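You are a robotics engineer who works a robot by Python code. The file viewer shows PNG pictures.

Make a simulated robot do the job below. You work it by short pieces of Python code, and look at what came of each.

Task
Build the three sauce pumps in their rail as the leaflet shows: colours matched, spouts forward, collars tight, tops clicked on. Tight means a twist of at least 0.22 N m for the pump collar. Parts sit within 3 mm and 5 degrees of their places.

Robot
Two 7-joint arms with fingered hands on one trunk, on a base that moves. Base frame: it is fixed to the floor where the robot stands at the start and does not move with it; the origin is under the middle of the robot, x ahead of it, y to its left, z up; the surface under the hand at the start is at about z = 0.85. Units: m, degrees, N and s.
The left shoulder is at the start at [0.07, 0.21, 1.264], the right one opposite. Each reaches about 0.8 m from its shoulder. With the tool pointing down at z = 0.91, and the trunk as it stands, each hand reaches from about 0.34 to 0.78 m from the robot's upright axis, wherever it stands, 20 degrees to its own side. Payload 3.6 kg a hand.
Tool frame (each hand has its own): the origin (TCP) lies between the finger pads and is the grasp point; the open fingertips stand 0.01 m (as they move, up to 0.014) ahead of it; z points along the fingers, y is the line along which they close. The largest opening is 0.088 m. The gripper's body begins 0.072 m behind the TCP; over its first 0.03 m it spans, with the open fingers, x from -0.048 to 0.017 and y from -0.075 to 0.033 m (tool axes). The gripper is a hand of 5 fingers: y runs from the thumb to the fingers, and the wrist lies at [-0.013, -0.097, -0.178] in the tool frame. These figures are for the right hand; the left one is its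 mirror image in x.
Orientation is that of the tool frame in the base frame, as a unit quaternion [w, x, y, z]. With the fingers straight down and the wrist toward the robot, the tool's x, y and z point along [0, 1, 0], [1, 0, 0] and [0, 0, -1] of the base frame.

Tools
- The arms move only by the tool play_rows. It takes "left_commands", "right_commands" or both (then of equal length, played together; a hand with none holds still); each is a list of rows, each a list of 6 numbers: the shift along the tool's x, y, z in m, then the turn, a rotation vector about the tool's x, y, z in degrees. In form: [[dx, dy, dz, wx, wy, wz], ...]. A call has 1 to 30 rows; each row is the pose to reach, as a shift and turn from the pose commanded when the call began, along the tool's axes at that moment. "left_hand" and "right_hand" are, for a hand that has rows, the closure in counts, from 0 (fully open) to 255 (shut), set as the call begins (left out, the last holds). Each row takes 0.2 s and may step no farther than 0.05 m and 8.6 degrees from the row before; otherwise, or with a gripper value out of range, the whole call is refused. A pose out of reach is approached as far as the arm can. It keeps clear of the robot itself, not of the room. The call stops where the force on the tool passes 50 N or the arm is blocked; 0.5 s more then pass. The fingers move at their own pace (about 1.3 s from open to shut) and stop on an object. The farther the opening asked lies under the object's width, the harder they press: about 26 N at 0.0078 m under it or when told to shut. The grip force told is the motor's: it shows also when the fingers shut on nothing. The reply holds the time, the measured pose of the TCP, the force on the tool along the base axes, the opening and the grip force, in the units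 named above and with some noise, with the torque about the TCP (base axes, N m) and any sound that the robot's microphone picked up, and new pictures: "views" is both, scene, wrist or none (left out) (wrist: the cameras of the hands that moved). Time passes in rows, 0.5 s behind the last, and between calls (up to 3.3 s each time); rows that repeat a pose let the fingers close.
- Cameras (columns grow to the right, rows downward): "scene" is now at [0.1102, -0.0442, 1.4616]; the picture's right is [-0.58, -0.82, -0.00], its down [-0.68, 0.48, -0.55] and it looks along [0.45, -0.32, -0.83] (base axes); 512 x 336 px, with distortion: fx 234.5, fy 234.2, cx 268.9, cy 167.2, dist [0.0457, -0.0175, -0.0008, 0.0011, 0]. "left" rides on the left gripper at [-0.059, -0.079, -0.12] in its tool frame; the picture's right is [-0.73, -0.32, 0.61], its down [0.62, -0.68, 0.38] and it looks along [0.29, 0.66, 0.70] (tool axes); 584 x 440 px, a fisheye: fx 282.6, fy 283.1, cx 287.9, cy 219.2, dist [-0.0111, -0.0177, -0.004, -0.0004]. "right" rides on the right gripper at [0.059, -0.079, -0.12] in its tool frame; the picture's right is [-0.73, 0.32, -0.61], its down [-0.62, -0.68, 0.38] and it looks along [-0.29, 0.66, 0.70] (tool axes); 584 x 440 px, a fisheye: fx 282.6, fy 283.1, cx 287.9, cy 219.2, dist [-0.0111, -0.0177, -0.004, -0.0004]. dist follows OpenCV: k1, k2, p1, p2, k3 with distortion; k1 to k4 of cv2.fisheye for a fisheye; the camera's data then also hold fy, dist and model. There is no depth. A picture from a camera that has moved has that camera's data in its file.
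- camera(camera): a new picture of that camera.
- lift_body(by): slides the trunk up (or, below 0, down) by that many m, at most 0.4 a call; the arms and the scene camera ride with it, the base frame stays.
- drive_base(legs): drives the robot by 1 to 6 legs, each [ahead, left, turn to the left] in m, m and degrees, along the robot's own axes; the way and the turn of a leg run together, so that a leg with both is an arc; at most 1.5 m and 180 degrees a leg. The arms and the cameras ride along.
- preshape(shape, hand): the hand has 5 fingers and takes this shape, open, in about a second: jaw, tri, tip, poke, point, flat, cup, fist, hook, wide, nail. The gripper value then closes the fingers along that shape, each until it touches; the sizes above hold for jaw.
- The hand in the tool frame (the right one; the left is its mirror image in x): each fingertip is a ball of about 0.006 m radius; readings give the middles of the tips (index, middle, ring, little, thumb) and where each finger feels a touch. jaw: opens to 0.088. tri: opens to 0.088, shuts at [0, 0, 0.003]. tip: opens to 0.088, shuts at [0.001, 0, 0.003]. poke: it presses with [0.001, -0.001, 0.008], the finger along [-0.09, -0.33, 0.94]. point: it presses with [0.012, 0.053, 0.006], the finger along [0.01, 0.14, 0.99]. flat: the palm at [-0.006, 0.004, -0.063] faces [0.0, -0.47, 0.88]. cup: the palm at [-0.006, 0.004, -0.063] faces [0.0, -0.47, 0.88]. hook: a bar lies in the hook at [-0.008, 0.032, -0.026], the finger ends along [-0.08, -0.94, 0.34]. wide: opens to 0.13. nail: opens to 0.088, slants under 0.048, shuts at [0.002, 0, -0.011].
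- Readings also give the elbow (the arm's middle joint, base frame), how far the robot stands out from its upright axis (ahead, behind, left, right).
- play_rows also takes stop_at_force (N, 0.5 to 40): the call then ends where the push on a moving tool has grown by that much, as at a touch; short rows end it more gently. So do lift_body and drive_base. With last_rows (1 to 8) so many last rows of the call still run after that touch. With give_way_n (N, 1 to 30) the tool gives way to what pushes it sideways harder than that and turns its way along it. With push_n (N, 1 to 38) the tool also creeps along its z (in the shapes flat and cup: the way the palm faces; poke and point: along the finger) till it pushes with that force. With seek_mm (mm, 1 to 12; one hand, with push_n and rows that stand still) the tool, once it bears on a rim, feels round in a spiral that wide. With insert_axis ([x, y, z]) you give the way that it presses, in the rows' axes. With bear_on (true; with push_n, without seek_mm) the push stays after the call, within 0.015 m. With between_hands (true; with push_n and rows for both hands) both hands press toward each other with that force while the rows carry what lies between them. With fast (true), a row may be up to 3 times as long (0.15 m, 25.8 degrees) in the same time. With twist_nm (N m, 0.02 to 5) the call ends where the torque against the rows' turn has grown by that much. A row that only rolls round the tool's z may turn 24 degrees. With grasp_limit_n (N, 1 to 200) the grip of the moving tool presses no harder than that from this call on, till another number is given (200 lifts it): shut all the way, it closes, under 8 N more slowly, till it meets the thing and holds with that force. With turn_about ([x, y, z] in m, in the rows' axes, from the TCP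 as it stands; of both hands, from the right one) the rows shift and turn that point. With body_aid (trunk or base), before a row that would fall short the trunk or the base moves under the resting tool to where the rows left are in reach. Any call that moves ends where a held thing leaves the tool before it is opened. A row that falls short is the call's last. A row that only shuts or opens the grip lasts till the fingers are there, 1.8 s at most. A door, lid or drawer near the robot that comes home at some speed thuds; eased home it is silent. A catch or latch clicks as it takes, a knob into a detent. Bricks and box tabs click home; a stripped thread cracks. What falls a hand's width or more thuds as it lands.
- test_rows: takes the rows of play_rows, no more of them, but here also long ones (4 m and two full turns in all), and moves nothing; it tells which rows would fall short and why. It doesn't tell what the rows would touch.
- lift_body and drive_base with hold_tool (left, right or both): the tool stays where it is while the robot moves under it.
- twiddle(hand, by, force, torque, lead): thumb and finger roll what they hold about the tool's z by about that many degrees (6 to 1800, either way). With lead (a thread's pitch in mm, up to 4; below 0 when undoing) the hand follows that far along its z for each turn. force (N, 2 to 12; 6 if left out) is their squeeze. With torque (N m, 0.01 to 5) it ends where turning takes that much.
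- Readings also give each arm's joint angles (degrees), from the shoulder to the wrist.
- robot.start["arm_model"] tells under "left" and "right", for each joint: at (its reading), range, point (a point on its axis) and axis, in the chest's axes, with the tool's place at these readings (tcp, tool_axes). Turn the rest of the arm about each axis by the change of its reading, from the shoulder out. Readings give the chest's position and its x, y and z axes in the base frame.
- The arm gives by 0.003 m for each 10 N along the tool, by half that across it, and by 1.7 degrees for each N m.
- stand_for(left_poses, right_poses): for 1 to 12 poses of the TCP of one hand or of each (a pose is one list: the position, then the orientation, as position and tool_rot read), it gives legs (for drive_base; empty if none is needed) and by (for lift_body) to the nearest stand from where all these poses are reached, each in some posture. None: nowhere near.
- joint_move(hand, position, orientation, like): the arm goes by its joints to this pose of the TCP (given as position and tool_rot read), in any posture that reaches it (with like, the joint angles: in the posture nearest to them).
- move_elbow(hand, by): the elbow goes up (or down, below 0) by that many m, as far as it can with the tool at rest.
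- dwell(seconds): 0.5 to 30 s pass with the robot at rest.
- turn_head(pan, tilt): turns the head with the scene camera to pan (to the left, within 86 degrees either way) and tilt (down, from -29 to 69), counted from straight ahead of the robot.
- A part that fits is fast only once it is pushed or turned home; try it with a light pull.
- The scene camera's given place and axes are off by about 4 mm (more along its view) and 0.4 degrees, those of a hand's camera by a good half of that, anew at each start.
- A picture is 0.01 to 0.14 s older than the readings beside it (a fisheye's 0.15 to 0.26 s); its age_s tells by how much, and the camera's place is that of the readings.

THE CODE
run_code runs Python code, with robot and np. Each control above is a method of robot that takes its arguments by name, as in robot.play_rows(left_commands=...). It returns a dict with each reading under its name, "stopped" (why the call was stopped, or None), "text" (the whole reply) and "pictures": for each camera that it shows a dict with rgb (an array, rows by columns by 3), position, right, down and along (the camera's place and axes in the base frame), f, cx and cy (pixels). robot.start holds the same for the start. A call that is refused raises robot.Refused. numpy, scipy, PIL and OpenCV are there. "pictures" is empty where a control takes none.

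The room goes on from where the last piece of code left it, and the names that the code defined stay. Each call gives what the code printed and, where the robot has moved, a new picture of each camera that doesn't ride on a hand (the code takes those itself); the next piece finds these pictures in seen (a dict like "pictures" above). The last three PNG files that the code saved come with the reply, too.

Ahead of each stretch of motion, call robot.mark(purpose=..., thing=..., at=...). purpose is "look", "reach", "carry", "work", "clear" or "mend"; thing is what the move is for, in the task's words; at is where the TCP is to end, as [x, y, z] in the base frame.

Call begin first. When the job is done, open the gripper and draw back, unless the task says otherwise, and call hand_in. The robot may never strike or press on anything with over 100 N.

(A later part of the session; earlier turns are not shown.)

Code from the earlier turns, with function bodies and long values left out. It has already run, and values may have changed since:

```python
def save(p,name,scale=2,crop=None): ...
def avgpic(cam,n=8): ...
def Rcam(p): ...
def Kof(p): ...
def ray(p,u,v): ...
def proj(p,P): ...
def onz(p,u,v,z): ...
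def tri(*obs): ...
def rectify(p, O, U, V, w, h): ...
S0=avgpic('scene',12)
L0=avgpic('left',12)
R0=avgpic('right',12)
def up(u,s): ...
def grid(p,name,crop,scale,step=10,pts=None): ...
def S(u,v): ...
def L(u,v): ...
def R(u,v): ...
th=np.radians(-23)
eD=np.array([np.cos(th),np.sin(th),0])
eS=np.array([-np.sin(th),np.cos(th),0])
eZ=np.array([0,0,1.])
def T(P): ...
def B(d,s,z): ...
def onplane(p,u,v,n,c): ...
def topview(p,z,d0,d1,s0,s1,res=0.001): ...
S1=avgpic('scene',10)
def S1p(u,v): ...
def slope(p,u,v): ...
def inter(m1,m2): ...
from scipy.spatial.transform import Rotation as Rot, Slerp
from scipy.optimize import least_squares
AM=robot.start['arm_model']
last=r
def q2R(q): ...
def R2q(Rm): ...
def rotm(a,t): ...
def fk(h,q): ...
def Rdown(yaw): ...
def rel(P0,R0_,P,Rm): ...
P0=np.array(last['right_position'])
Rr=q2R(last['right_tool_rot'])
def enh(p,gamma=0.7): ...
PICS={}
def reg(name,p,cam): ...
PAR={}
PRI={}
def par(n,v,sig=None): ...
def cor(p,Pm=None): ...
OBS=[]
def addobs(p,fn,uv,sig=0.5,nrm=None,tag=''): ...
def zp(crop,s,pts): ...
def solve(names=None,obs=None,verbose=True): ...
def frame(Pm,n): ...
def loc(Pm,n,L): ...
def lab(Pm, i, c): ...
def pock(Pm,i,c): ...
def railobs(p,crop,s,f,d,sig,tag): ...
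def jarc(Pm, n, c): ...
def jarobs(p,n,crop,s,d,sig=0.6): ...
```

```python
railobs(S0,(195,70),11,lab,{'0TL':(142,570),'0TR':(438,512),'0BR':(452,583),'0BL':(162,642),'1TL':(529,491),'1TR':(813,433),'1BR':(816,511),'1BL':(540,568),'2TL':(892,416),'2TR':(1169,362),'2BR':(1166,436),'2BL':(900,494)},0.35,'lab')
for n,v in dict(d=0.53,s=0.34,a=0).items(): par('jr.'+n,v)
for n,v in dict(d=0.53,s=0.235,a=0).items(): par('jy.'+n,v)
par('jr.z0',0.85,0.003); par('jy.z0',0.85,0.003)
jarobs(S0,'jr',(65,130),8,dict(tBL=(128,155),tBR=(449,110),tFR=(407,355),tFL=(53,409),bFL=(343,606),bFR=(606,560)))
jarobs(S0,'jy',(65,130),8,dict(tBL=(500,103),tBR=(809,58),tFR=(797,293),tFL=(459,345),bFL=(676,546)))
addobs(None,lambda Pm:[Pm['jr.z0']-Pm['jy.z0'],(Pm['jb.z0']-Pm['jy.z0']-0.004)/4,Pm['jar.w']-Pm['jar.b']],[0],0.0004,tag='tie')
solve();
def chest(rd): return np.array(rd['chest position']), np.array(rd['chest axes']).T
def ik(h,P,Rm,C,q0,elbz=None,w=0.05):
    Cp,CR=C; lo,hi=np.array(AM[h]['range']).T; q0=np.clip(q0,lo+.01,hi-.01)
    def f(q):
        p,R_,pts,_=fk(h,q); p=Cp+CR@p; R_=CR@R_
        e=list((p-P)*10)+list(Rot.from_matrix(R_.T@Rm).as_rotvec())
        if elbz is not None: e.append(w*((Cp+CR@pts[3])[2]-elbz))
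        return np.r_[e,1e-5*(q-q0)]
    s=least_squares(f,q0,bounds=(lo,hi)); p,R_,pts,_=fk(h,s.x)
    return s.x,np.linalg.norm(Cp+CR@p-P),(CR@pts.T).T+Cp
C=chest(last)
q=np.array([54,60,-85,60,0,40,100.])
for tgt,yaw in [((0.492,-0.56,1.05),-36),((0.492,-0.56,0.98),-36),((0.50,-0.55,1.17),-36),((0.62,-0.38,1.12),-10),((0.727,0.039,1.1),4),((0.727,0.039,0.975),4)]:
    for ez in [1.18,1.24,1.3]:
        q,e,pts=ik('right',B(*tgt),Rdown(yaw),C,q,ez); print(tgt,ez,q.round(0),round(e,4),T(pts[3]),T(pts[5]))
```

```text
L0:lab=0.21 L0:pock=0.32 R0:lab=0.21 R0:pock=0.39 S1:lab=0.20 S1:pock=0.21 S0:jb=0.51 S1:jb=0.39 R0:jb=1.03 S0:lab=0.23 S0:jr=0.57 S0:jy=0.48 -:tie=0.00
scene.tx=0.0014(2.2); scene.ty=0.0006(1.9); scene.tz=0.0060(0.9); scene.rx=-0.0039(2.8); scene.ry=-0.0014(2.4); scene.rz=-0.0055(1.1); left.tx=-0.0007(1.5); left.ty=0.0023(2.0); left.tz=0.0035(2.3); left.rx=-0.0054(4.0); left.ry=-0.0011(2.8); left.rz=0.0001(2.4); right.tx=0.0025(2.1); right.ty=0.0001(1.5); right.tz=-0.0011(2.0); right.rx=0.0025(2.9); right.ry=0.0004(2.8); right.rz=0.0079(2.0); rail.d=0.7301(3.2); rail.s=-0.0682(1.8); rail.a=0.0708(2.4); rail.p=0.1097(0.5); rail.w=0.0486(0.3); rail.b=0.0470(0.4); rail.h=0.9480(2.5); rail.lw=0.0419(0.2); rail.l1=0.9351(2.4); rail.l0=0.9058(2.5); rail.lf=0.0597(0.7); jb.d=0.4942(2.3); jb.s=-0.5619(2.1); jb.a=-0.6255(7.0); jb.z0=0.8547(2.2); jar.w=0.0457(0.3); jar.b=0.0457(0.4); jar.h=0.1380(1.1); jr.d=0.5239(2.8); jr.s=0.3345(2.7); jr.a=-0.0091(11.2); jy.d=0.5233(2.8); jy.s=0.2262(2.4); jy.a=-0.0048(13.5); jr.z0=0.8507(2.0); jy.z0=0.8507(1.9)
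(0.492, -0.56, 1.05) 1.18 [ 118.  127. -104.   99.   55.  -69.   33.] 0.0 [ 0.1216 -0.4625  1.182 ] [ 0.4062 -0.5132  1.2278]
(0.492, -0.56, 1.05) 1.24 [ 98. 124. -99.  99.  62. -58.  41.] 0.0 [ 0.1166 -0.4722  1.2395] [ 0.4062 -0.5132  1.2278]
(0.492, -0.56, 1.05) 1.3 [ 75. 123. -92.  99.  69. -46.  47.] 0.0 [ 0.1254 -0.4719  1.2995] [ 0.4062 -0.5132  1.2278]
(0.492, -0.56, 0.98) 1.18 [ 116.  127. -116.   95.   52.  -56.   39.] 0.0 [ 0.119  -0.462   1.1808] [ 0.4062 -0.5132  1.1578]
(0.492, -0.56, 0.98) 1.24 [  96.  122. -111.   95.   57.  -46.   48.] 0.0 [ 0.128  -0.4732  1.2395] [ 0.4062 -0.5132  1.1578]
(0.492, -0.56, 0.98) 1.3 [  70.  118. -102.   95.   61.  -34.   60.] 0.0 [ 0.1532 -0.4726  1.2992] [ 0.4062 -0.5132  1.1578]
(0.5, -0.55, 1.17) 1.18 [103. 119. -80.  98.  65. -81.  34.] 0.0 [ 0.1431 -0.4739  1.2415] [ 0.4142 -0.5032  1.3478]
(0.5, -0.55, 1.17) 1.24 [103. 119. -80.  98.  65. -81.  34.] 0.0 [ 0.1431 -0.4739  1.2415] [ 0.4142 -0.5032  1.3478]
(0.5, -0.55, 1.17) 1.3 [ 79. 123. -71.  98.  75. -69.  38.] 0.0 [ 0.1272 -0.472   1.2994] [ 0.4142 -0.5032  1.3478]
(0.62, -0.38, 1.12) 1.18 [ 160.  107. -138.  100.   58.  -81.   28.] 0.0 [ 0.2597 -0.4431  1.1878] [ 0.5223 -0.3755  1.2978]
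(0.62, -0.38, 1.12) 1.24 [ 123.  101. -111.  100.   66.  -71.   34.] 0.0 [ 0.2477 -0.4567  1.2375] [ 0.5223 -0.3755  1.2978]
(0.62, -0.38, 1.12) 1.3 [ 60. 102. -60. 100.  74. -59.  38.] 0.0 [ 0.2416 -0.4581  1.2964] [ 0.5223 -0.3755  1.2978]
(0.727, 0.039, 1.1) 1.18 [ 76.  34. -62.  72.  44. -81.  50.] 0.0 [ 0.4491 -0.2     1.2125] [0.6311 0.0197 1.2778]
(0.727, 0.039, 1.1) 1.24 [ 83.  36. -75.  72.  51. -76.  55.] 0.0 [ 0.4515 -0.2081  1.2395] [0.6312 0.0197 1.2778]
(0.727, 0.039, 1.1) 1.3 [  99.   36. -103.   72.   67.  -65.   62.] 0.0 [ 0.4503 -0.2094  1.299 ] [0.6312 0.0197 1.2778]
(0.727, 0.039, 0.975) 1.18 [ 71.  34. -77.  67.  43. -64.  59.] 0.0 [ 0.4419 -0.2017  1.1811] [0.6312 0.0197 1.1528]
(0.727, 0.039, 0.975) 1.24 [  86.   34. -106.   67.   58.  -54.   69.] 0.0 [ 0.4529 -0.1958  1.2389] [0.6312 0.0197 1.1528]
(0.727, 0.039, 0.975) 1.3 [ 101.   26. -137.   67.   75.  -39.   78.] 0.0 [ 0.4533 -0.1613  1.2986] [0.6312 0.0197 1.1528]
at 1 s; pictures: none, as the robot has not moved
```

```python
def dik(h,q,poses,C,null=0.0,qref=None,sub=4):
    Cp,CR=C; lo,hi=np.array(AM[h]['range']).T; q=np.array(q,float); out=[]
    qref=(lo+hi)/2 if qref is None else np.array(qref,float)
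    for P,Rm in poses:
        for it in range(sub):
            p,R_,pts,axs=fk(h,q); pt=CR.T@(P-Cp); Rt=CR.T@Rm
            e=np.r_[pt-p,0.3*Rot.from_matrix(Rt@R_.T).as_rotvec()]
            J=np.vstack([np.cross(axs,p-pts).T,0.3*axs.T]); free=np.ones(7,bool)
            for _ in range(3):
                Jf=J*free; Ji=Jf.T@np.linalg.inv(Jf@Jf.T+1e-5*np.eye(6))
                dq=np.degrees(Ji@e)+((np.eye(7)-Ji@Jf)@(null*(qref-q)*free))*free
                bad=((q+dq<lo)|(q+dq>hi))&free
                if not bad.any(): break
                free&=~bad
            q=np.clip(q+dq,lo,hi)
        p,R_,pts,_=fk(h,q); out.append((q.copy(),np.linalg.norm(Cp+CR@p-P),(CR@pts.T).T+Cp))
    return out
def lin(way,step=0.02,astep=4):
    out=[]
    for (P0,R0_),(P1,R1) in zip(way[:-1],way[1:]):
        rv=Rot.from_matrix(R0_.T@R1).as_rotvec(); n=int(max(1,np.ceil(np.linalg.norm(P1-P0)/step),np.ceil(np.degrees(np.linalg.norm(rv))/astep)))
        out+=[(P0+(P1-P0)*k/n,R0_@Rot.from_rotvec(rv*k/n).as_matrix()) for k in range(1,n+1)]
    return out
way=[(P0,Rr),(B(0.51,-0.6,1.02),Rdown(-37)),(B(0.51,-0.6,0.97),Rdown(-37)),(B(0.58,-0.55,1.13),Rdown(-20)),(B(0.7,-0.3,1.12),Rdown(4)),(B(0.72,0.04,1.1),Rdown(4)),(B(0.72,0.04,0.97),Rdown(4))]
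ps=lin(way)
for null in [0,0.01]:
    o=dik('right',last['right_joint angles'],ps,C,null)
    for k in range(0,len(o),5): print(T(ps[k][0]),o[k][0].round(0),round(o[k][1],3),T(o[k][2][3]))
    print()
print(robot.stand_for(right_poses=[list(map(float,B(*t)))+R2q(Rdown(y)) for t,y in [((0.494,-0.562,0.98),-36),((0.727,0.04,1.1),4),((0.727,0.04,0.975),4)]])['text'])
```

```text
[ 0.454  -0.515   1.0847] [ 53. 130. -85.  94. -33.  40. 122.] 0.0 [ 0.1169 -0.4535  1.3721]
[ 0.4727 -0.5433  1.0631] [ 44. 128. -85.  93. -32.  25. 138.] 0.0 [ 0.1453 -0.4497  1.3856]
[ 0.4913 -0.5717  1.0416] [ 26. 124. -81.  91. -28.  12. 156.] 0.0 [ 0.1964 -0.4384  1.4005]
[ 0.51 -0.6   1.02] [ -2. 122. -70.  85. -15.   3. 171.] 0.0 [ 0.2673 -0.4143  1.4024]
[ 0.524 -0.59   1.002] [ -3. 119. -67.  83. -17.   3. 169.] 0.0 [ 0.2736 -0.4192  1.3869]
[ 0.559 -0.565  1.082] [  0. 126. -62.  83. -19.  14. 166.] 0.0 [ 0.2625 -0.4034  1.4238]
[ 0.5971 -0.5143  1.1286] [ -3. 130. -52.  83. -20.  20. 165.] 0.0 [ 0.2686 -0.3852  1.4439]
[ 0.64  -0.425  1.125] [-13. 134. -39.  87. -21.  17. 168.] 0.0 [ 0.3004 -0.3558  1.4528]
[ 0.6829 -0.3357  1.1214] [-25. 137. -25.  86. -21.  17. 170.] 0.0 [ 0.3371 -0.3216  1.4506]
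[ 0.7033 -0.2433  1.1167] [-33. 145. -17.  87. -15.  14. 172.] 0.005 [ 0.3647 -0.2744  1.4537]
[ 0.7089 -0.1489  1.1111] [-39. 145.  -7.  86. -14.  13. 172.] 0.027 [ 0.3811 -0.2632  1.4397]
[ 0.7144 -0.0544  1.1056] [-45. 145.   3.  84. -13.  11. 172.] 0.049 [ 0.3987 -0.2511  1.4206]
[0.72 0.04 1.1 ] [-53. 145.  14.  82. -13.   8. 172.] 0.073 [ 0.4161 -0.2388  1.3959]
[0.72   0.04   1.0071] [-65. 145.  18.  80. -14.  -1. 172.] 0.069 [ 0.4379 -0.2279  1.3458]

[ 0.454  -0.515   1.0847] [ 51. 131. -85.  94. -30.  39. 120.] 0.0 [ 0.1198 -0.4519  1.377 ]
[ 0.4727 -0.5433  1.0631] [ 35. 128. -84.  93. -16.  23. 125.] 0.0 [ 0.1614 -0.4413  1.4029]
[ 0.4913 -0.5717  1.0416] [ 17. 125. -79.  91.   2.  10. 130.] 0.0 [ 0.214  -0.4284  1.4121]
[ 0.51 -0.6   1.02] [ -5. 123. -70.  85.  23.   4. 135.] 0.0 [ 0.2751 -0.409   1.4047]
[ 0.524 -0.59   1.002] [ -7. 120. -66.  84.  31.   3. 123.] 0.0 [ 0.282  -0.4135  1.3897]
[ 0.559 -0.565  1.082] [-15. 131. -63.  83.  36.  16. 122.] 0.0 [ 0.3001 -0.3711  1.4364]
[ 0.5971 -0.5143  1.1286] [-19. 139. -57.  83.  35.  23. 124.] 0.0 [ 0.3125 -0.3363  1.4609]
[ 0.64  -0.425  1.125] [-25. 144. -46.  87.  36.  19. 123.] 0.0 [ 0.3329 -0.3037  1.4681]
[ 0.6829 -0.3357  1.1214] [-31. 147. -33.  86.  28.  18. 131.] 0.0 [ 0.3556 -0.2746  1.4635]
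[ 0.7033 -0.2433  1.1167] [-34. 147. -19.  87.  -3.  13. 162.] 0.005 [ 0.3665 -0.2637  1.4573]
[ 0.7089 -0.1489  1.1111] [-38. 147. -10.  89.  -1.   9. 162.] 0.026 [ 0.3797 -0.254   1.4462]
[ 0.7144 -0.0544  1.1056] [-44. 147.   0.  90.   1.   3. 162.] 0.047 [ 0.3954 -0.2428  1.4299]
[0.72 0.04 1.1 ] [-50. 147.  11.  89.   2.  -3. 162.] 0.069 [ 0.4121 -0.2308  1.4075]
[0.72   0.04   1.0071] [-63. 147.  16.  86.   1. -10. 162.] 0.063 [ 0.4367 -0.2182  1.3558]

legs: [[0.075, 0.0, 0.0]]
by: 0.0
at 1 s; pictures: scene
```

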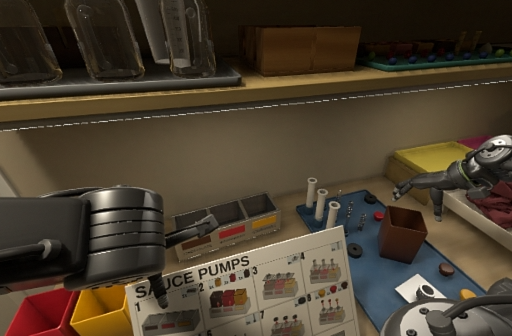

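```python
def Tm(P): P=np.atleast_2d(P); return np.stack([P@eD,P@eS,P[:,2]],1)
def dbox(X,lo,hi): 
    d=np.maximum(np.array(lo)-X,X-np.array(hi)); return np.linalg.norm(np.maximum(d,0),axis=1)+np.minimum(d.max(1),0)
def dleaf(X):
    a=np.array([0.282,0.85]); b=np.array([0.44,1.114]); Y=X[:,[0,2]]; t=np.clip((Y-a)@(b-a)/((b-a)@(b-a)),0,1)
    d2=np.linalg.norm(Y-(a+t[:,None]*(b-a)),axis=1); ds=np.maximum(np.maximum(-0.292-X[:,1],X[:,1]-0.141),0)
    return np.hypot(d2,ds)-0.002
def env(X):
    return dict(shelf=np.minimum(dbox(X,(0.515,-2,1.377),(1,0.45,1.8)),dbox(X,(0.528,-2,1.361),(0.57,0.45,1.4))),leaf=dleaf(X),wall=0.875-X[:,0])
def body(h,pts,P,Rm):
    m=1 if h=='right' else -1; S_=[]
    for t in np.linspace(0,1,5): S_.append((pts[1]+(pts[3]-pts[1])*t,0.058,'upper'))
    for t in np.linspace(0,1,10): S_.append((pts[3]+(pts[5]-pts[3])*t,0.055-0.010*t,'fore'))
    S_.append((pts[5],0.06,'wrist'))
    for L_,r_,n in [((-0.013,-0.065,-0.135),0.04,'hand'),((-0.014,-0.02,-0.095),0.04,'hand'),((-0.015,0.02,-0.06),0.035,'hand'),((-0.015,0.04,-0.02),0.03,'fing'),((0,-0.045,-0.03),0.018,'thumb'),((0.062,-0.088,-0.13),0.028,'cam')]:
        S_.append((P+Rm@(np.array(L_)*[m,1,1]),r_,n))
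    return S_
def clear(h,pts,P,Rm):
    S_=body(h,pts,P,Rm); X=Tm(np.array([s[0] for s in S_])); r_=np.array([s[1] for s in S_]); o={}
    for k,d in env(X).items(): i=np.argmin(d-r_); o[k]=(round(float((d-r_)[i]),3),S_[i][2])
    return o
def jpath(h,qa,qb,C,n=8):
    for t in np.linspace(0,1,n+1):
        q=np.array(qa)+(np.array(qb)-np.array(qa))*t; p,R_,pts,_=fk(h,q); p=C[0]+C[1]@p; pts=(C[1]@pts.T).T+C[0]
        print(round(t,2),T(p).round(3),T(pts[3]).round(3),clear(h,pts,p,C[1]@R_))
def simrep(h,q,ps,C,null=0,every=4):
    o=dik(h,q,ps,C,null)
    for k in sorted(set(list(range(0,len(o),every))+[len(o)-1])): print(T(ps[k][0]).round(3),o[k][0].round(0),round(o[k][1],3),T(o[k][2][3]).round(2),clear(h,o[k][2],*ps[k]))
    return o[-1][0]
pre=(B(0.494,-0.562,1.075),Rdown(-36))
way=[pre,(B(0.494,-0.562,0.978),Rdown(-36)),(B(0.494,-0.562,1.02),Rdown(-36)),(B(0.495,-0.53,1.14),Rdown(-30)),(B(0.52,-0.40,1.14),Rdown(-20)),(B(0.62,-0.28,1.10),Rdown(0)),(B(0.727,0.04,1.1),Rdown(4)),(B(0.727,0.04,0.975),Rdown(4))]
for q0,ez in [([96,122,-105,97,60,-52,45],1.27),([-50,55,70,97,60,-70,35],1.17)]:
    qa,e,pts=ik('right',*pre,C,np.array(q0,float),ez); print(qa.round(0),e)
    jpath('right',last['right_joint angles'],qa,C,6)
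    simrep('right',qa,lin(way),C)
```

```text
[ 87. 124. -91.  98.  68. -57.  41.] 3.8383877238003856e-09
0.0 [ 0.448 -0.509  1.09 ] [ 0.111 -0.453  1.371] {'shelf': (0.126, 'wrist'), 'leaf': (0.189, 'fing'), 'wall': (0.354, 'fing')}
0.17 [ 0.516 -0.514  1.126] [ 0.108 -0.459  1.353] {'shelf': (0.123, 'hand'), 'leaf': (0.191, 'cam'), 'wall': (0.296, 'fing')}
0.33 [ 0.555 -0.543  1.16 ] [ 0.107 -0.464  1.336] {'shelf': (0.098, 'hand'), 'leaf': (0.181, 'cam'), 'wall': (0.268, 'fing')}
0.5 [ 0.564 -0.582  1.171] [ 0.107 -0.467  1.318] {'shelf': (0.092, 'hand'), 'leaf': (0.183, 'cam'), 'wall': (0.265, 'fing')}
0.67 [ 0.552 -0.608  1.152] [ 0.11  -0.47   1.301] {'shelf': (0.106, 'hand'), 'leaf': (0.186, 'cam'), 'wall': (0.28, 'fing')}
0.83 [ 0.526 -0.603  1.113] [ 0.114 -0.472  1.285] {'shelf': (0.109, 'wrist'), 'leaf': (0.179, 'cam'), 'wall': (0.302, 'fing')}
1.0 [ 0.494 -0.562  1.075] [ 0.119 -0.473  1.27 ] {'shelf': (0.101, 'wrist'), 'leaf': (0.162, 'cam'), 'wall': (0.327, 'fing')}
[ 0.494 -0.562  1.056] [ 88. 123. -95.  98.  66. -54.  43.] 0.0 [ 0.12 -0.47  1.27] {'shelf': (0.115, 'wrist'), 'leaf': (0.154, 'cam'), 'wall': (0.327, 'fing')}
[ 0.494 -0.562  0.978] [  90.  120. -110.   95.   59.  -42.   51.] 0.0 [ 0.14 -0.47  1.25] {'shelf': (0.178, 'wrist'), 'leaf': (0.139, 'cam'), 'wall': (0.327, 'fing')}
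[ 0.494 -0.557  1.037] [ 88. 123. -98.  98.  64. -51.  44.] 0.0 [ 0.12 -0.47  1.26] {'shelf': (0.129, 'wrist'), 'leaf': (0.143, 'cam'), 'wall': (0.327, 'fing')}
[ 0.495 -0.539  1.106] [ 87. 125. -85. 102.  71. -61.  38.] 0.0 [ 0.11 -0.47  1.27] {'shelf': (0.084, 'wrist'), 'leaf': (0.162, 'cam'), 'wall': (0.324, 'fing')}
[ 0.502 -0.493  1.14 ] [ 86. 123. -79. 108.  72. -67.  39.] 0.0 [ 0.12 -0.47  1.28] {'shelf': (0.06, 'wrist'), 'leaf': (0.159, 'cam'), 'wall': (0.314, 'fing')}
[ 0.516 -0.419  1.14 ] [ 85. 119. -77. 117.  70. -70.  46.] 0.0 [ 0.14 -0.47  1.28] {'shelf': (0.051, 'wrist'), 'leaf': (0.108, 'thumb'), 'wall': (0.297, 'fing')}
[ 0.553 -0.36   1.127] [ 84. 110. -78. 117.  68. -68.  48.] 0.0 [ 0.19 -0.47  1.28] {'shelf': (0.031, 'wrist'), 'leaf': (0.08, 'thumb'), 'wall': (0.256, 'fing')}
[ 0.598 -0.307  1.109] [ 83. 100. -80. 112.  67. -65.  45.] 0.0 [ 0.25 -0.46  1.27] {'shelf': (0.019, 'wrist'), 'leaf': (0.096, 'thumb'), 'wall': (0.209, 'fing')}
[ 0.633 -0.242  1.1  ] [ 83.  88. -80. 108.  64. -66.  48.] 0.0 [ 0.3  -0.43  1.26] {'shelf': (0.023, 'wrist'), 'leaf': (0.111, 'fore'), 'wall': (0.172, 'fing')}
[ 0.658 -0.167  1.1  ] [ 84.  75. -80. 104.  60. -71.  54.] 0.0 [ 0.36 -0.39  1.26] {'shelf': (0.023, 'wrist'), 'leaf': (0.1, 'fore'), 'wall': (0.147, 'fing')}
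[ 0.683 -0.092  1.1  ] [ 85.  62. -80.  96.  57. -74.  58.] 0.0 [ 0.4  -0.34  1.25] {'shelf': (0.025, 'wrist'), 'leaf': (0.088, 'fore'), 'wall': (0.121, 'fing')}
[ 0.708 -0.016  1.1  ] [ 86.  48. -81.  84.  56. -75.  58.] 0.0 [ 0.44 -0.27  1.25] {'shelf': (0.033, 'wrist'), 'leaf': (0.078, 'upper'), 'wall': (0.096, 'fing')}
[0.727 0.04  1.082] [ 85.  36. -82.  72.  54. -72.  58.] 0.0 [ 0.45 -0.21  1.25] {'shelf': (0.057, 'wrist'), 'leaf': (0.072, 'upper'), 'wall': (0.077, 'fing')}
[0.727 0.04  1.011] [ 79.  36. -84.  70.  50. -65.  61.] 0.0 [ 0.45 -0.21  1.21] {'shelf': (0.105, 'fore'), 'leaf': (0.04, 'upper'), 'wall': (0.077, 'fing')}
[0.727 0.04  0.975] [ 75.  34. -85.  67.  48. -61.  63.] 0.0 [ 0.45 -0.2   1.2 ] {'shelf': (0.124, 'upper'), 'leaf': (0.025, 'upper'), 'wall': (0.077, 'fing')}
[-56.  54.  78.  98.  54. -76.  30.] 2.8287368225872363e-09
0.0 [ 0.448 -0.509  1.09 ] [ 0.111 -0.453  1.371] {'shelf': (0.126, 'wrist'), 'leaf': (0.189, 'fing'), 'wall': (0.354, 'fing')}
0.17 [ 0.62  -0.394  1.157] [ 0.202 -0.449  1.373] {'shelf': (0.024, 'wrist'), 'leaf': (0.128, 'cam'), 'wall': (0.195, 'fing')}
0.33 [ 0.713 -0.287  1.195] [ 0.268 -0.441  1.336] {'shelf': (0.025, 'wrist'), 'leaf': (0.122, 'cam'), 'wall': (0.114, 'fing')}
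0.5 [ 0.75  -0.269  1.2  ] [ 0.294 -0.437  1.275] {'shelf': (0.047, 'wrist'), 'leaf': (0.115, 'fore'), 'wall': (0.08, 'fing')}
0.67 [ 0.736 -0.343  1.157] [ 0.276 -0.442  1.214] {'shelf': (0.064, 'wrist'), 'leaf': (0.093, 'fore'), 'wall': (0.091, 'fing')}
0.83 [ 0.649 -0.459  1.094] [ 0.218 -0.452  1.173] {'shelf': (0.075, 'wrist'), 'leaf': (0.119, 'fore'), 'wall': (0.174, 'fing')}
1.0 [ 0.494 -0.562  1.075] [ 0.133 -0.46   1.17 ] {'shelf': (0.101, 'wrist'), 'leaf': (0.162, 'cam'), 'wall': (0.327, 'fing')}
[ 0.494 -0.562  1.056] [-55.  53.  75.  98.  53. -73.  30.] 0.0 [ 0.13 -0.46  1.17] {'shelf': (0.115, 'wrist'), 'leaf': (0.154, 'cam'), 'wall': (0.327, 'fing')}
[ 0.494 -0.562  0.978] [-53.  50.  62.  95.  48. -62.  33.] 0.0 [ 0.12 -0.45  1.15] {'shelf': (0.178, 'wrist'), 'leaf': (0.139, 'cam'), 'wall': (0.327, 'fing')}
[ 0.494 -0.557  1.037] [-55.  52.  72.  98.  52. -70.  31.] 0.0 [ 0.13 -0.46  1.16] {'shelf': (0.129, 'wrist'), 'leaf': (0.143, 'cam'), 'wall': (0.327, 'fing')}
[ 0.495 -0.539  1.106] [-57.  55.  82. 102.  57. -80.  28.] 0.0 [ 0.14 -0.46  1.18] {'shelf': (0.084, 'wrist'), 'leaf': (0.162, 'cam'), 'wall': (0.324, 'fing')}
[ 0.502 -0.493  1.14 ] [-62.  57.  86. 108.  62. -80.  31.] 0.008 [ 0.14 -0.47  1.19] {'shelf': (0.068, 'wrist'), 'leaf': (0.159, 'cam'), 'wall': (0.314, 'fing')}
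[ 0.516 -0.419  1.14 ] [-62.  60.  83. 117.  62. -80.  38.] 0.011 [ 0.15 -0.47  1.2 ] {'shelf': (0.06, 'wrist'), 'leaf': (0.108, 'thumb'), 'wall': (0.297, 'fing')}
[ 0.553 -0.36   1.127] [-65.  70.  80. 117.  63. -78.  43.] 0.0 [ 0.2  -0.47  1.23] {'shelf': (0.031, 'wrist'), 'leaf': (0.08, 'thumb'), 'wall': (0.256, 'fing')}
[ 0.598 -0.307  1.109] [-66.  80.  73. 112.  64. -70.  43.] 0.0 [ 0.25 -0.46  1.25] {'shelf': (0.019, 'wrist'), 'leaf': (0.096, 'thumb'), 'wall': (0.209, 'fing')}
[ 0.633 -0.242  1.1  ] [-66.  92.  68. 108.  65. -65.  48.] 0.0 [ 0.3  -0.43  1.27] {'shelf': (0.023, 'wrist'), 'leaf': (0.113, 'fore'), 'wall': (0.172, 'fing')}
[ 0.658 -0.167  1.1  ] [-66. 106.  64. 104.  65. -63.  58.] 0.0 [ 0.36 -0.39  1.3 ] {'shelf': (0.023, 'wrist'), 'leaf': (0.122, 'fore'), 'wall': (0.147, 'fing')}
[ 0.683 -0.092  1.1  ] [-66. 121.  60.  96.  68. -60.  66.] 0.0 [ 0.4  -0.33  1.32] {'shelf': (0.017, 'fore'), 'leaf': (0.142, 'fore'), 'wall': (0.121, 'fing')}
[ 0.708 -0.016  1.1  ] [-66. 137.  55.  84.  74. -55.  68.] 0.0 [ 0.43 -0.25  1.35] {'shelf': (-0.003, 'fore'), 'leaf': (0.162, 'fore'), 'wall': (0.096, 'fing')}
[0.727 0.04  1.082] [-66. 146.  49.  78.  78. -49.  71.] 0.018 [ 0.44 -0.21  1.36] {'shelf': (-0.005, 'fore'), 'leaf': (0.162, 'fore'), 'wall': (0.077, 'fing')}
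[0.727 0.04  1.011] [-66. 146.  38.  84.  71. -39.  84.] 0.043 [ 0.44 -0.21  1.35] {'shelf': (0.014, 'fore'), 'leaf': (0.126, 'wrist'), 'wall': (0.077, 'fing')}
[0.727 0.04  0.975] [-66. 146.  34.  87.  66. -35.  90.] 0.06 [ 0.44 -0.21  1.35] {'shelf': (0.02, 'fore'), 'leaf': (0.108, 'wrist'), 'wall': (0.077, 'fing')}
at 1 s; pictures: none, as the robot has not moved
```

```python
def sph(p,c,r_,n=60):
    v=c-p['position']; D=np.linalg.norm(v); v/=D; a=np.cross(v,eZ); a/=np.linalg.norm(a); b=np.cross(v,a); k=r_*np.sqrt(1-(r_/D)**2)
    t=np.linspace(0,2*np.pi,n); return c-v*r_**2/D+k*(np.cos(t)[:,None]*a+np.sin(t)[:,None]*b)
def armpts(h,rd):
    C=chest(rd); p,R_,pts,_=fk(h,rd[h+'_joint angles']); return (C[1]@pts.T).T+C[0], np.array(rd[h+'_position']), q2R(rd[h+'_tool_rot'])
c1=cor(S1); PP=[]
for h in ['left','right']:
    for c,r_,n in body(h,*armpts(h,last)):
        if n in('wrist','cam','hand','fing','thumb'): PP.append(sph(c1,c,r_,90))
grid(enh(c1),'a.png',(0,100,512,336),3,0,np.vstack(PP))
cS0,cS1,cR0,cL0=[cor(p) for p in (S0,S1,R0,L0)]
def Z(p,crop,s,x,y): return (p,crop[0]+x/s-.5,crop[1]+y/s-.5)
for a,b,c in [((897,163),(163,331),(1042,199)),((715,206),(226,402),(1071,240)),((478,270),(296,480),(1102,285))]:
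    X,e=tri(Z(cR0,(185,95),7,*a),Z(cS1,(285,125),6,*b),Z(cS0,(0,0),3,*c)); print(T(X),e)
print('plunger top',[T(onplane(*Z(cR0,(185,95),7,*a),eS,-0.455)) for a in [(865,547),(698,642),(485,762)]])
print('plunger base',[T(onz(*Z(cR0,(185,95),7,*a),0.875)) for a in [(700,680),(525,790),(315,900)]])
print('leaf',T(tri(Z(cS0,(65,130),8,779,124),Z(cL0,(270,140),4.5,24,550))[0]), T(tri(Z(cS0,(155,105),6,1313,38),Z(cS1,(285,125),6,346,600))[0]))
```

```text
[ 0.7377 -0.3806  1.0059] [0.6, 1.2, 0.6]
[ 0.6662 -0.3823  1.0063] [0.5, 0.6, 0.3]
[ 0.5973 -0.384   1.0061] [0.7, 1.0, 0.5]
plunger top [array([ 0.6469, -0.455 ,  1.0031]), array([ 0.6072, -0.455 ,  0.9914]), array([ 0.5602, -0.455 ,  0.9819])]
plunger base [array([ 0.7339, -0.4466,  0.875 ]), array([ 0.6621, -0.4498,  0.875 ]), array([ 0.5952, -0.4485,  0.875 ])]
leaf [0.4313 0.1378 1.1122] [ 0.4382 -0.2879  1.1089]
at 1 s; pictures: a.png
```

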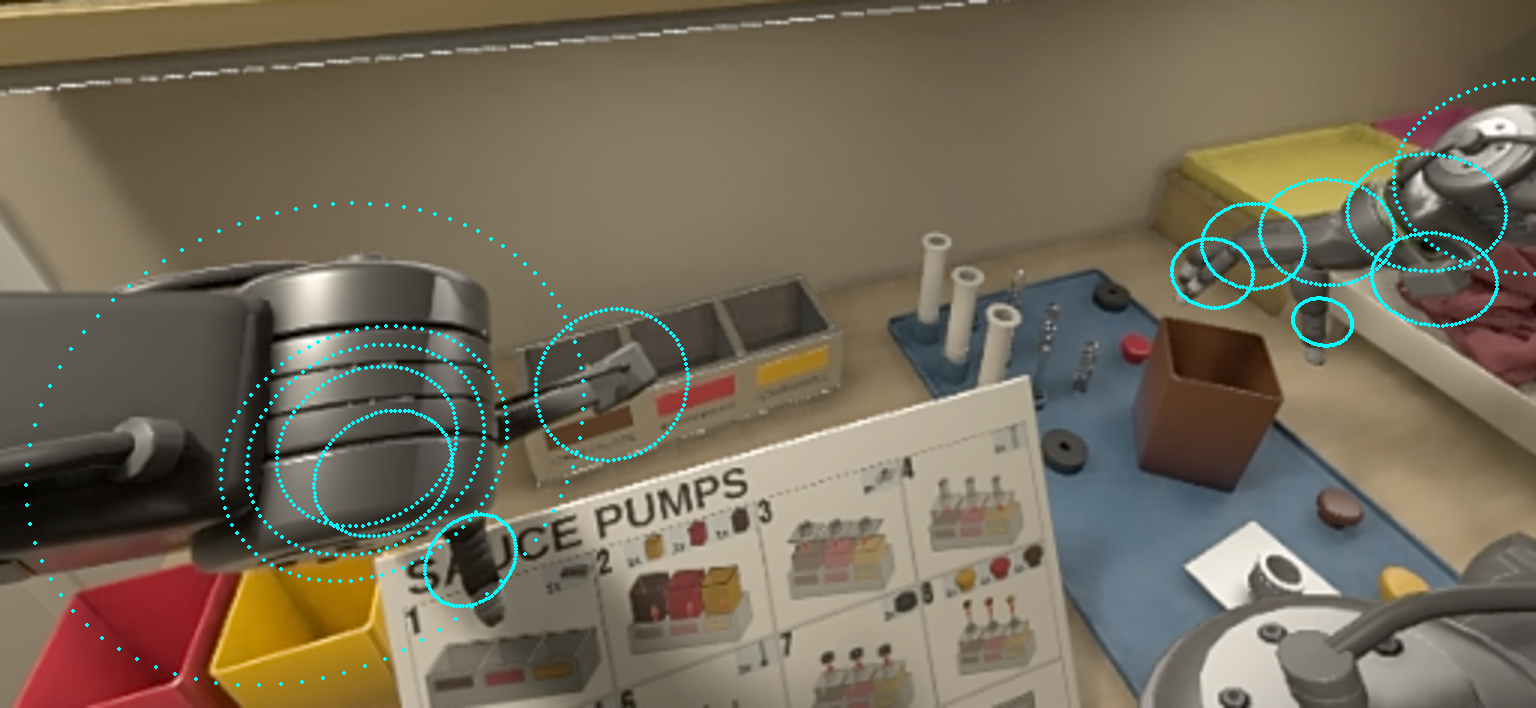

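```python
CMD={}
def brief(rd,h):
    P=T(rd[h+'_position']); Rm=q2R(rd[h+'_tool_rot'])
    print(f"t={rd['t']} stop={rd['stopped']} {h} pos={P} y={T(Rm[:,1]).round(3)} z={T(Rm[:,2]).round(3)} F={T(rd[h+'_wrist_force']).round(1)} M={T(rd[h+'_wrist_torque']).round(2)} w={rd[h+'_width']} ff={rd[h+'_finger_force']}")
    print('   q',rd[h+'_joint angles'],'elbow',T(rd[h+'_elbow']).round(3),'chest',np.array(rd['chest position']),clear(h,*armpts(h,rd)))
    std={'stopped','text','t','pictures','trunk travel left (down, up)','robot x, y, heading','stands out','chest position','chest axes','head pan, tilt'}|{a+'_'+b for a in('left','right') for b in ['position','tool_rot','wrist_force','wrist_torque','width','finger_force','shape','fingertips','joint angles','elbow']}
    ex={k:v for k,v in rd.items() if k not in std}
    if ex: print('   ',ex)
def upd(rd):
    global last; last=rd; return rd
def pose(h,rd=None):
    rd=rd or last; return np.array(rd[h+'_position']),q2R(rd[h+'_tool_rot'])
def mark(purpose,thing,P): robot.mark(purpose=purpose,thing=thing,at=[round(float(x),4) for x in P])
def fl(v): return [float(x) for x in v]
NP=[0]
STAND=[None]
def snap(cam,n=6):
    p=avgpic(cam,n); NP[0]+=1; p['stand']=STAND[0]; p['rd']=last; return reg(cam[0].upper()+'_'+str(NP[0]),p,cam)
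jy=np.degrees(PAR['jb.a'])
pre=(B(PAR['jb.d'],PAR['jb.s'],1.075),Rdown(jy))
qa,e,pts=ik('right',*pre,chest(last),np.array([87,124,-91,98,68,-57,41.]),1.272); print(qa)
mark('reach','chocolate jar',B(PAR['jb.d'],PAR['jb.s'],0.975))
upd(robot.preshape(shape='wide',hand='right')); print(last['right_fingertips'],last['right_width'])
upd(robot.joint_move(hand='right',position=fl(pre[0]),orientation=R2q(pre[1]),like=fl(qa))); brief(last,'right')
CMD['right']=pre; CMD['left']=pose('left')
R1=snap('right'); S2=snap('scene')
def jarpts(n,k=12):
    E=[('tFL','tFR'),('tFR','tBR'),('tBR','tBL'),('tBL','tFL'),('tFL','bFL'),('tFR','bFR'),('bFL','bFR'),('tBL','bBL'),('bBL','bFL')]
    return np.vstack([loc(PAR,n,np.linspace(jarc(PAR,n,a),jarc(PAR,n,b),k)) for a,b in E])
grid(enh(cor(R1)),'a.png',(0,0,584,440),2.4,20,jarpts('jb'))
save(S2,'b.png',2.5)
```

```text
[ 86.6517 123.672  -90.9128  98.2098  67.8703 -56.1957  41.2614]
[[0.005, 0.0667, -0.0107], [-0.0093, 0.0698, -0.0097], [-0.0226, 0.0703, -0.0132], [-0.0377, 0.0632, -0.0293], [-0.0007, -0.07, -0.0123]] 0.1289
t=4.8 stop=None right pos=[ 0.496  -0.5609  1.0744] y=[ 0.809 -0.588 -0.004] z=[-0.002  0.003 -1.   ] F=[ 0.3 -1.  -0.5] M=[-0.02  0.04 -0.05] w=0.1297 ff=0.1
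   q [85.9, 123.6, -90.9, 98.3, 68.1, -55.7, 41.8] elbow [ 0.119 -0.475  1.276] chest [ 0.0004 -0.0029  1.2655] {'shelf': (0.102, 'wrist'), 'leaf': (0.162, 'cam'), 'wall': (0.325, 'fing')}
at 5 s; pictures: scene, a.png, b.png
```

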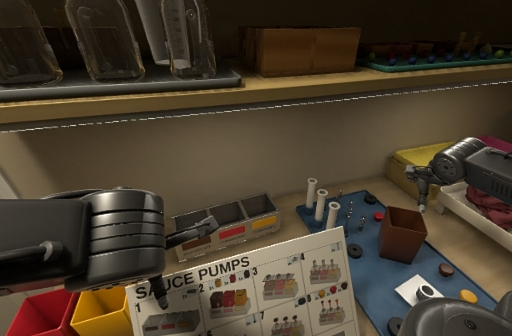

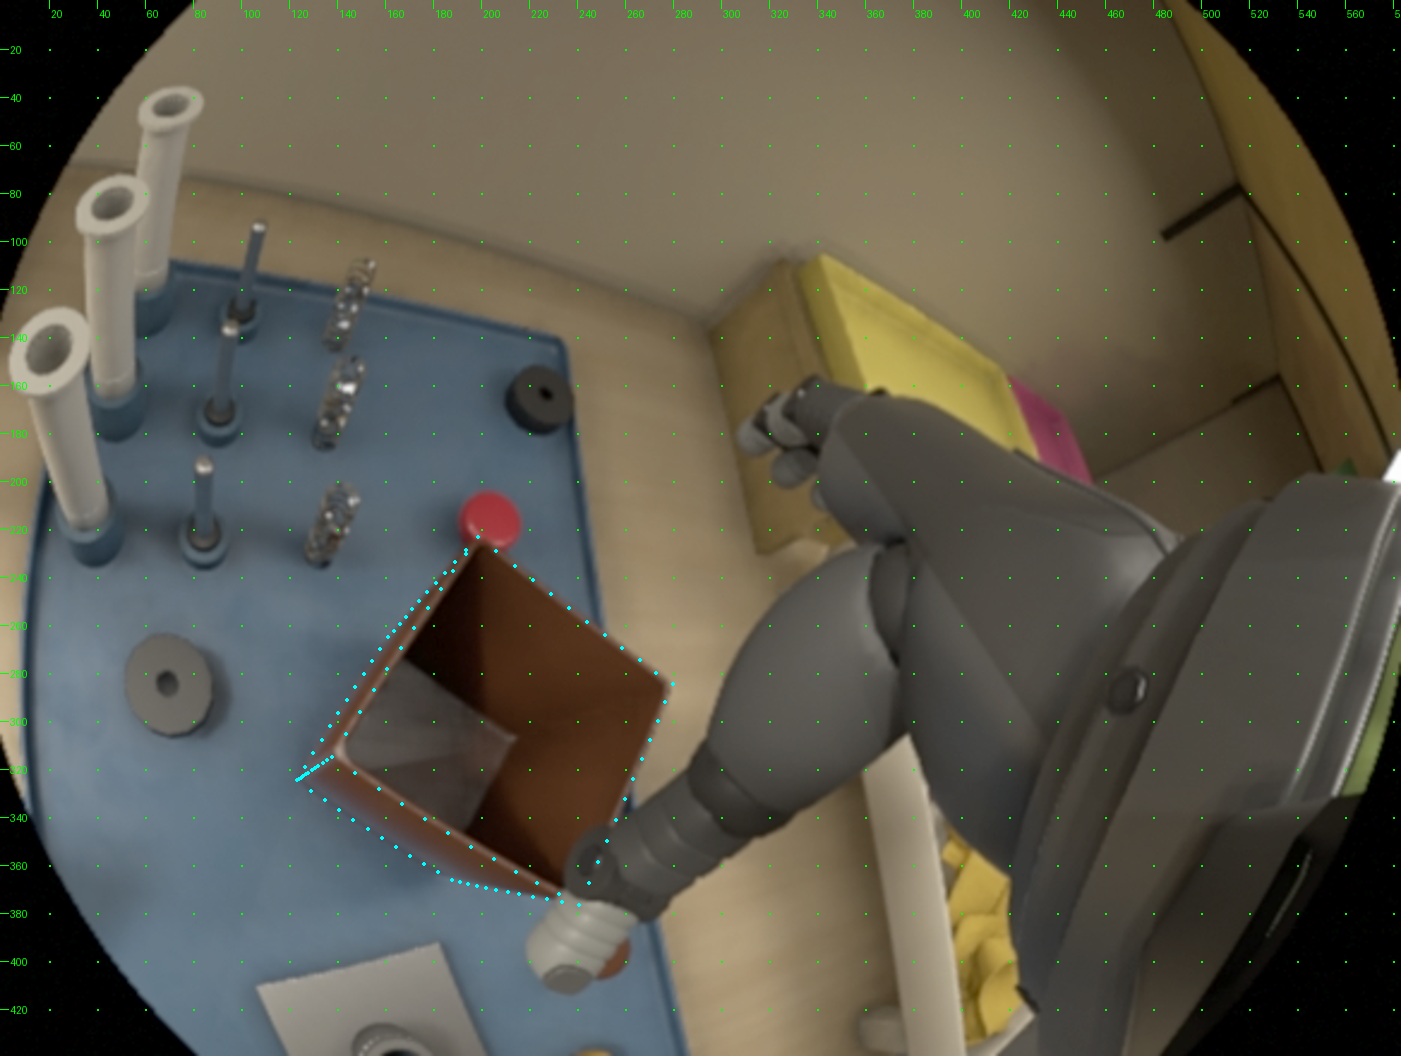

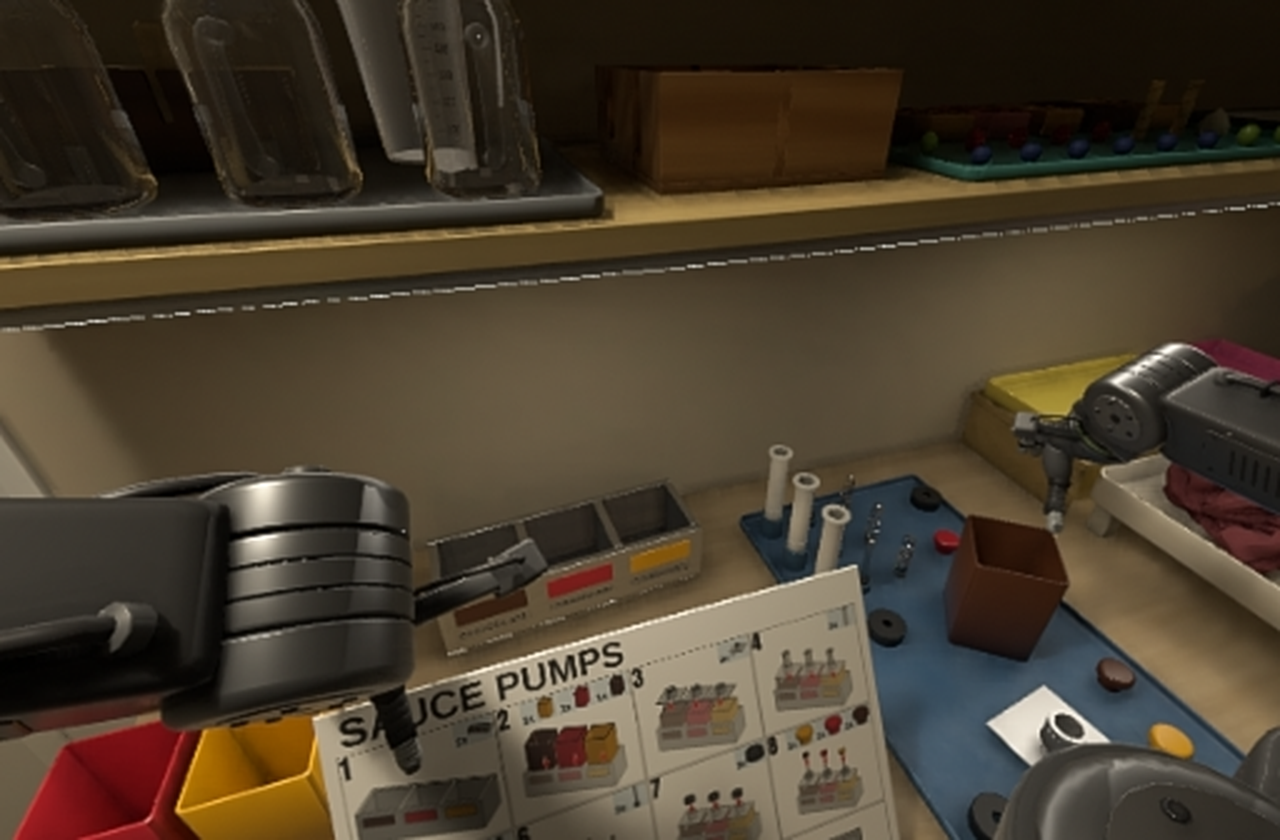

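```python
grid(enh(R1),'a.png',(0,25,170,245),6.5)
grid(enh(R1),'b.png',(40,140,290,440),4.6)
grid(enh(S2),'c.png',(290,170,490,336),7)
```

```text
at 5 s; pictures: a.png, b.png, c.png
```

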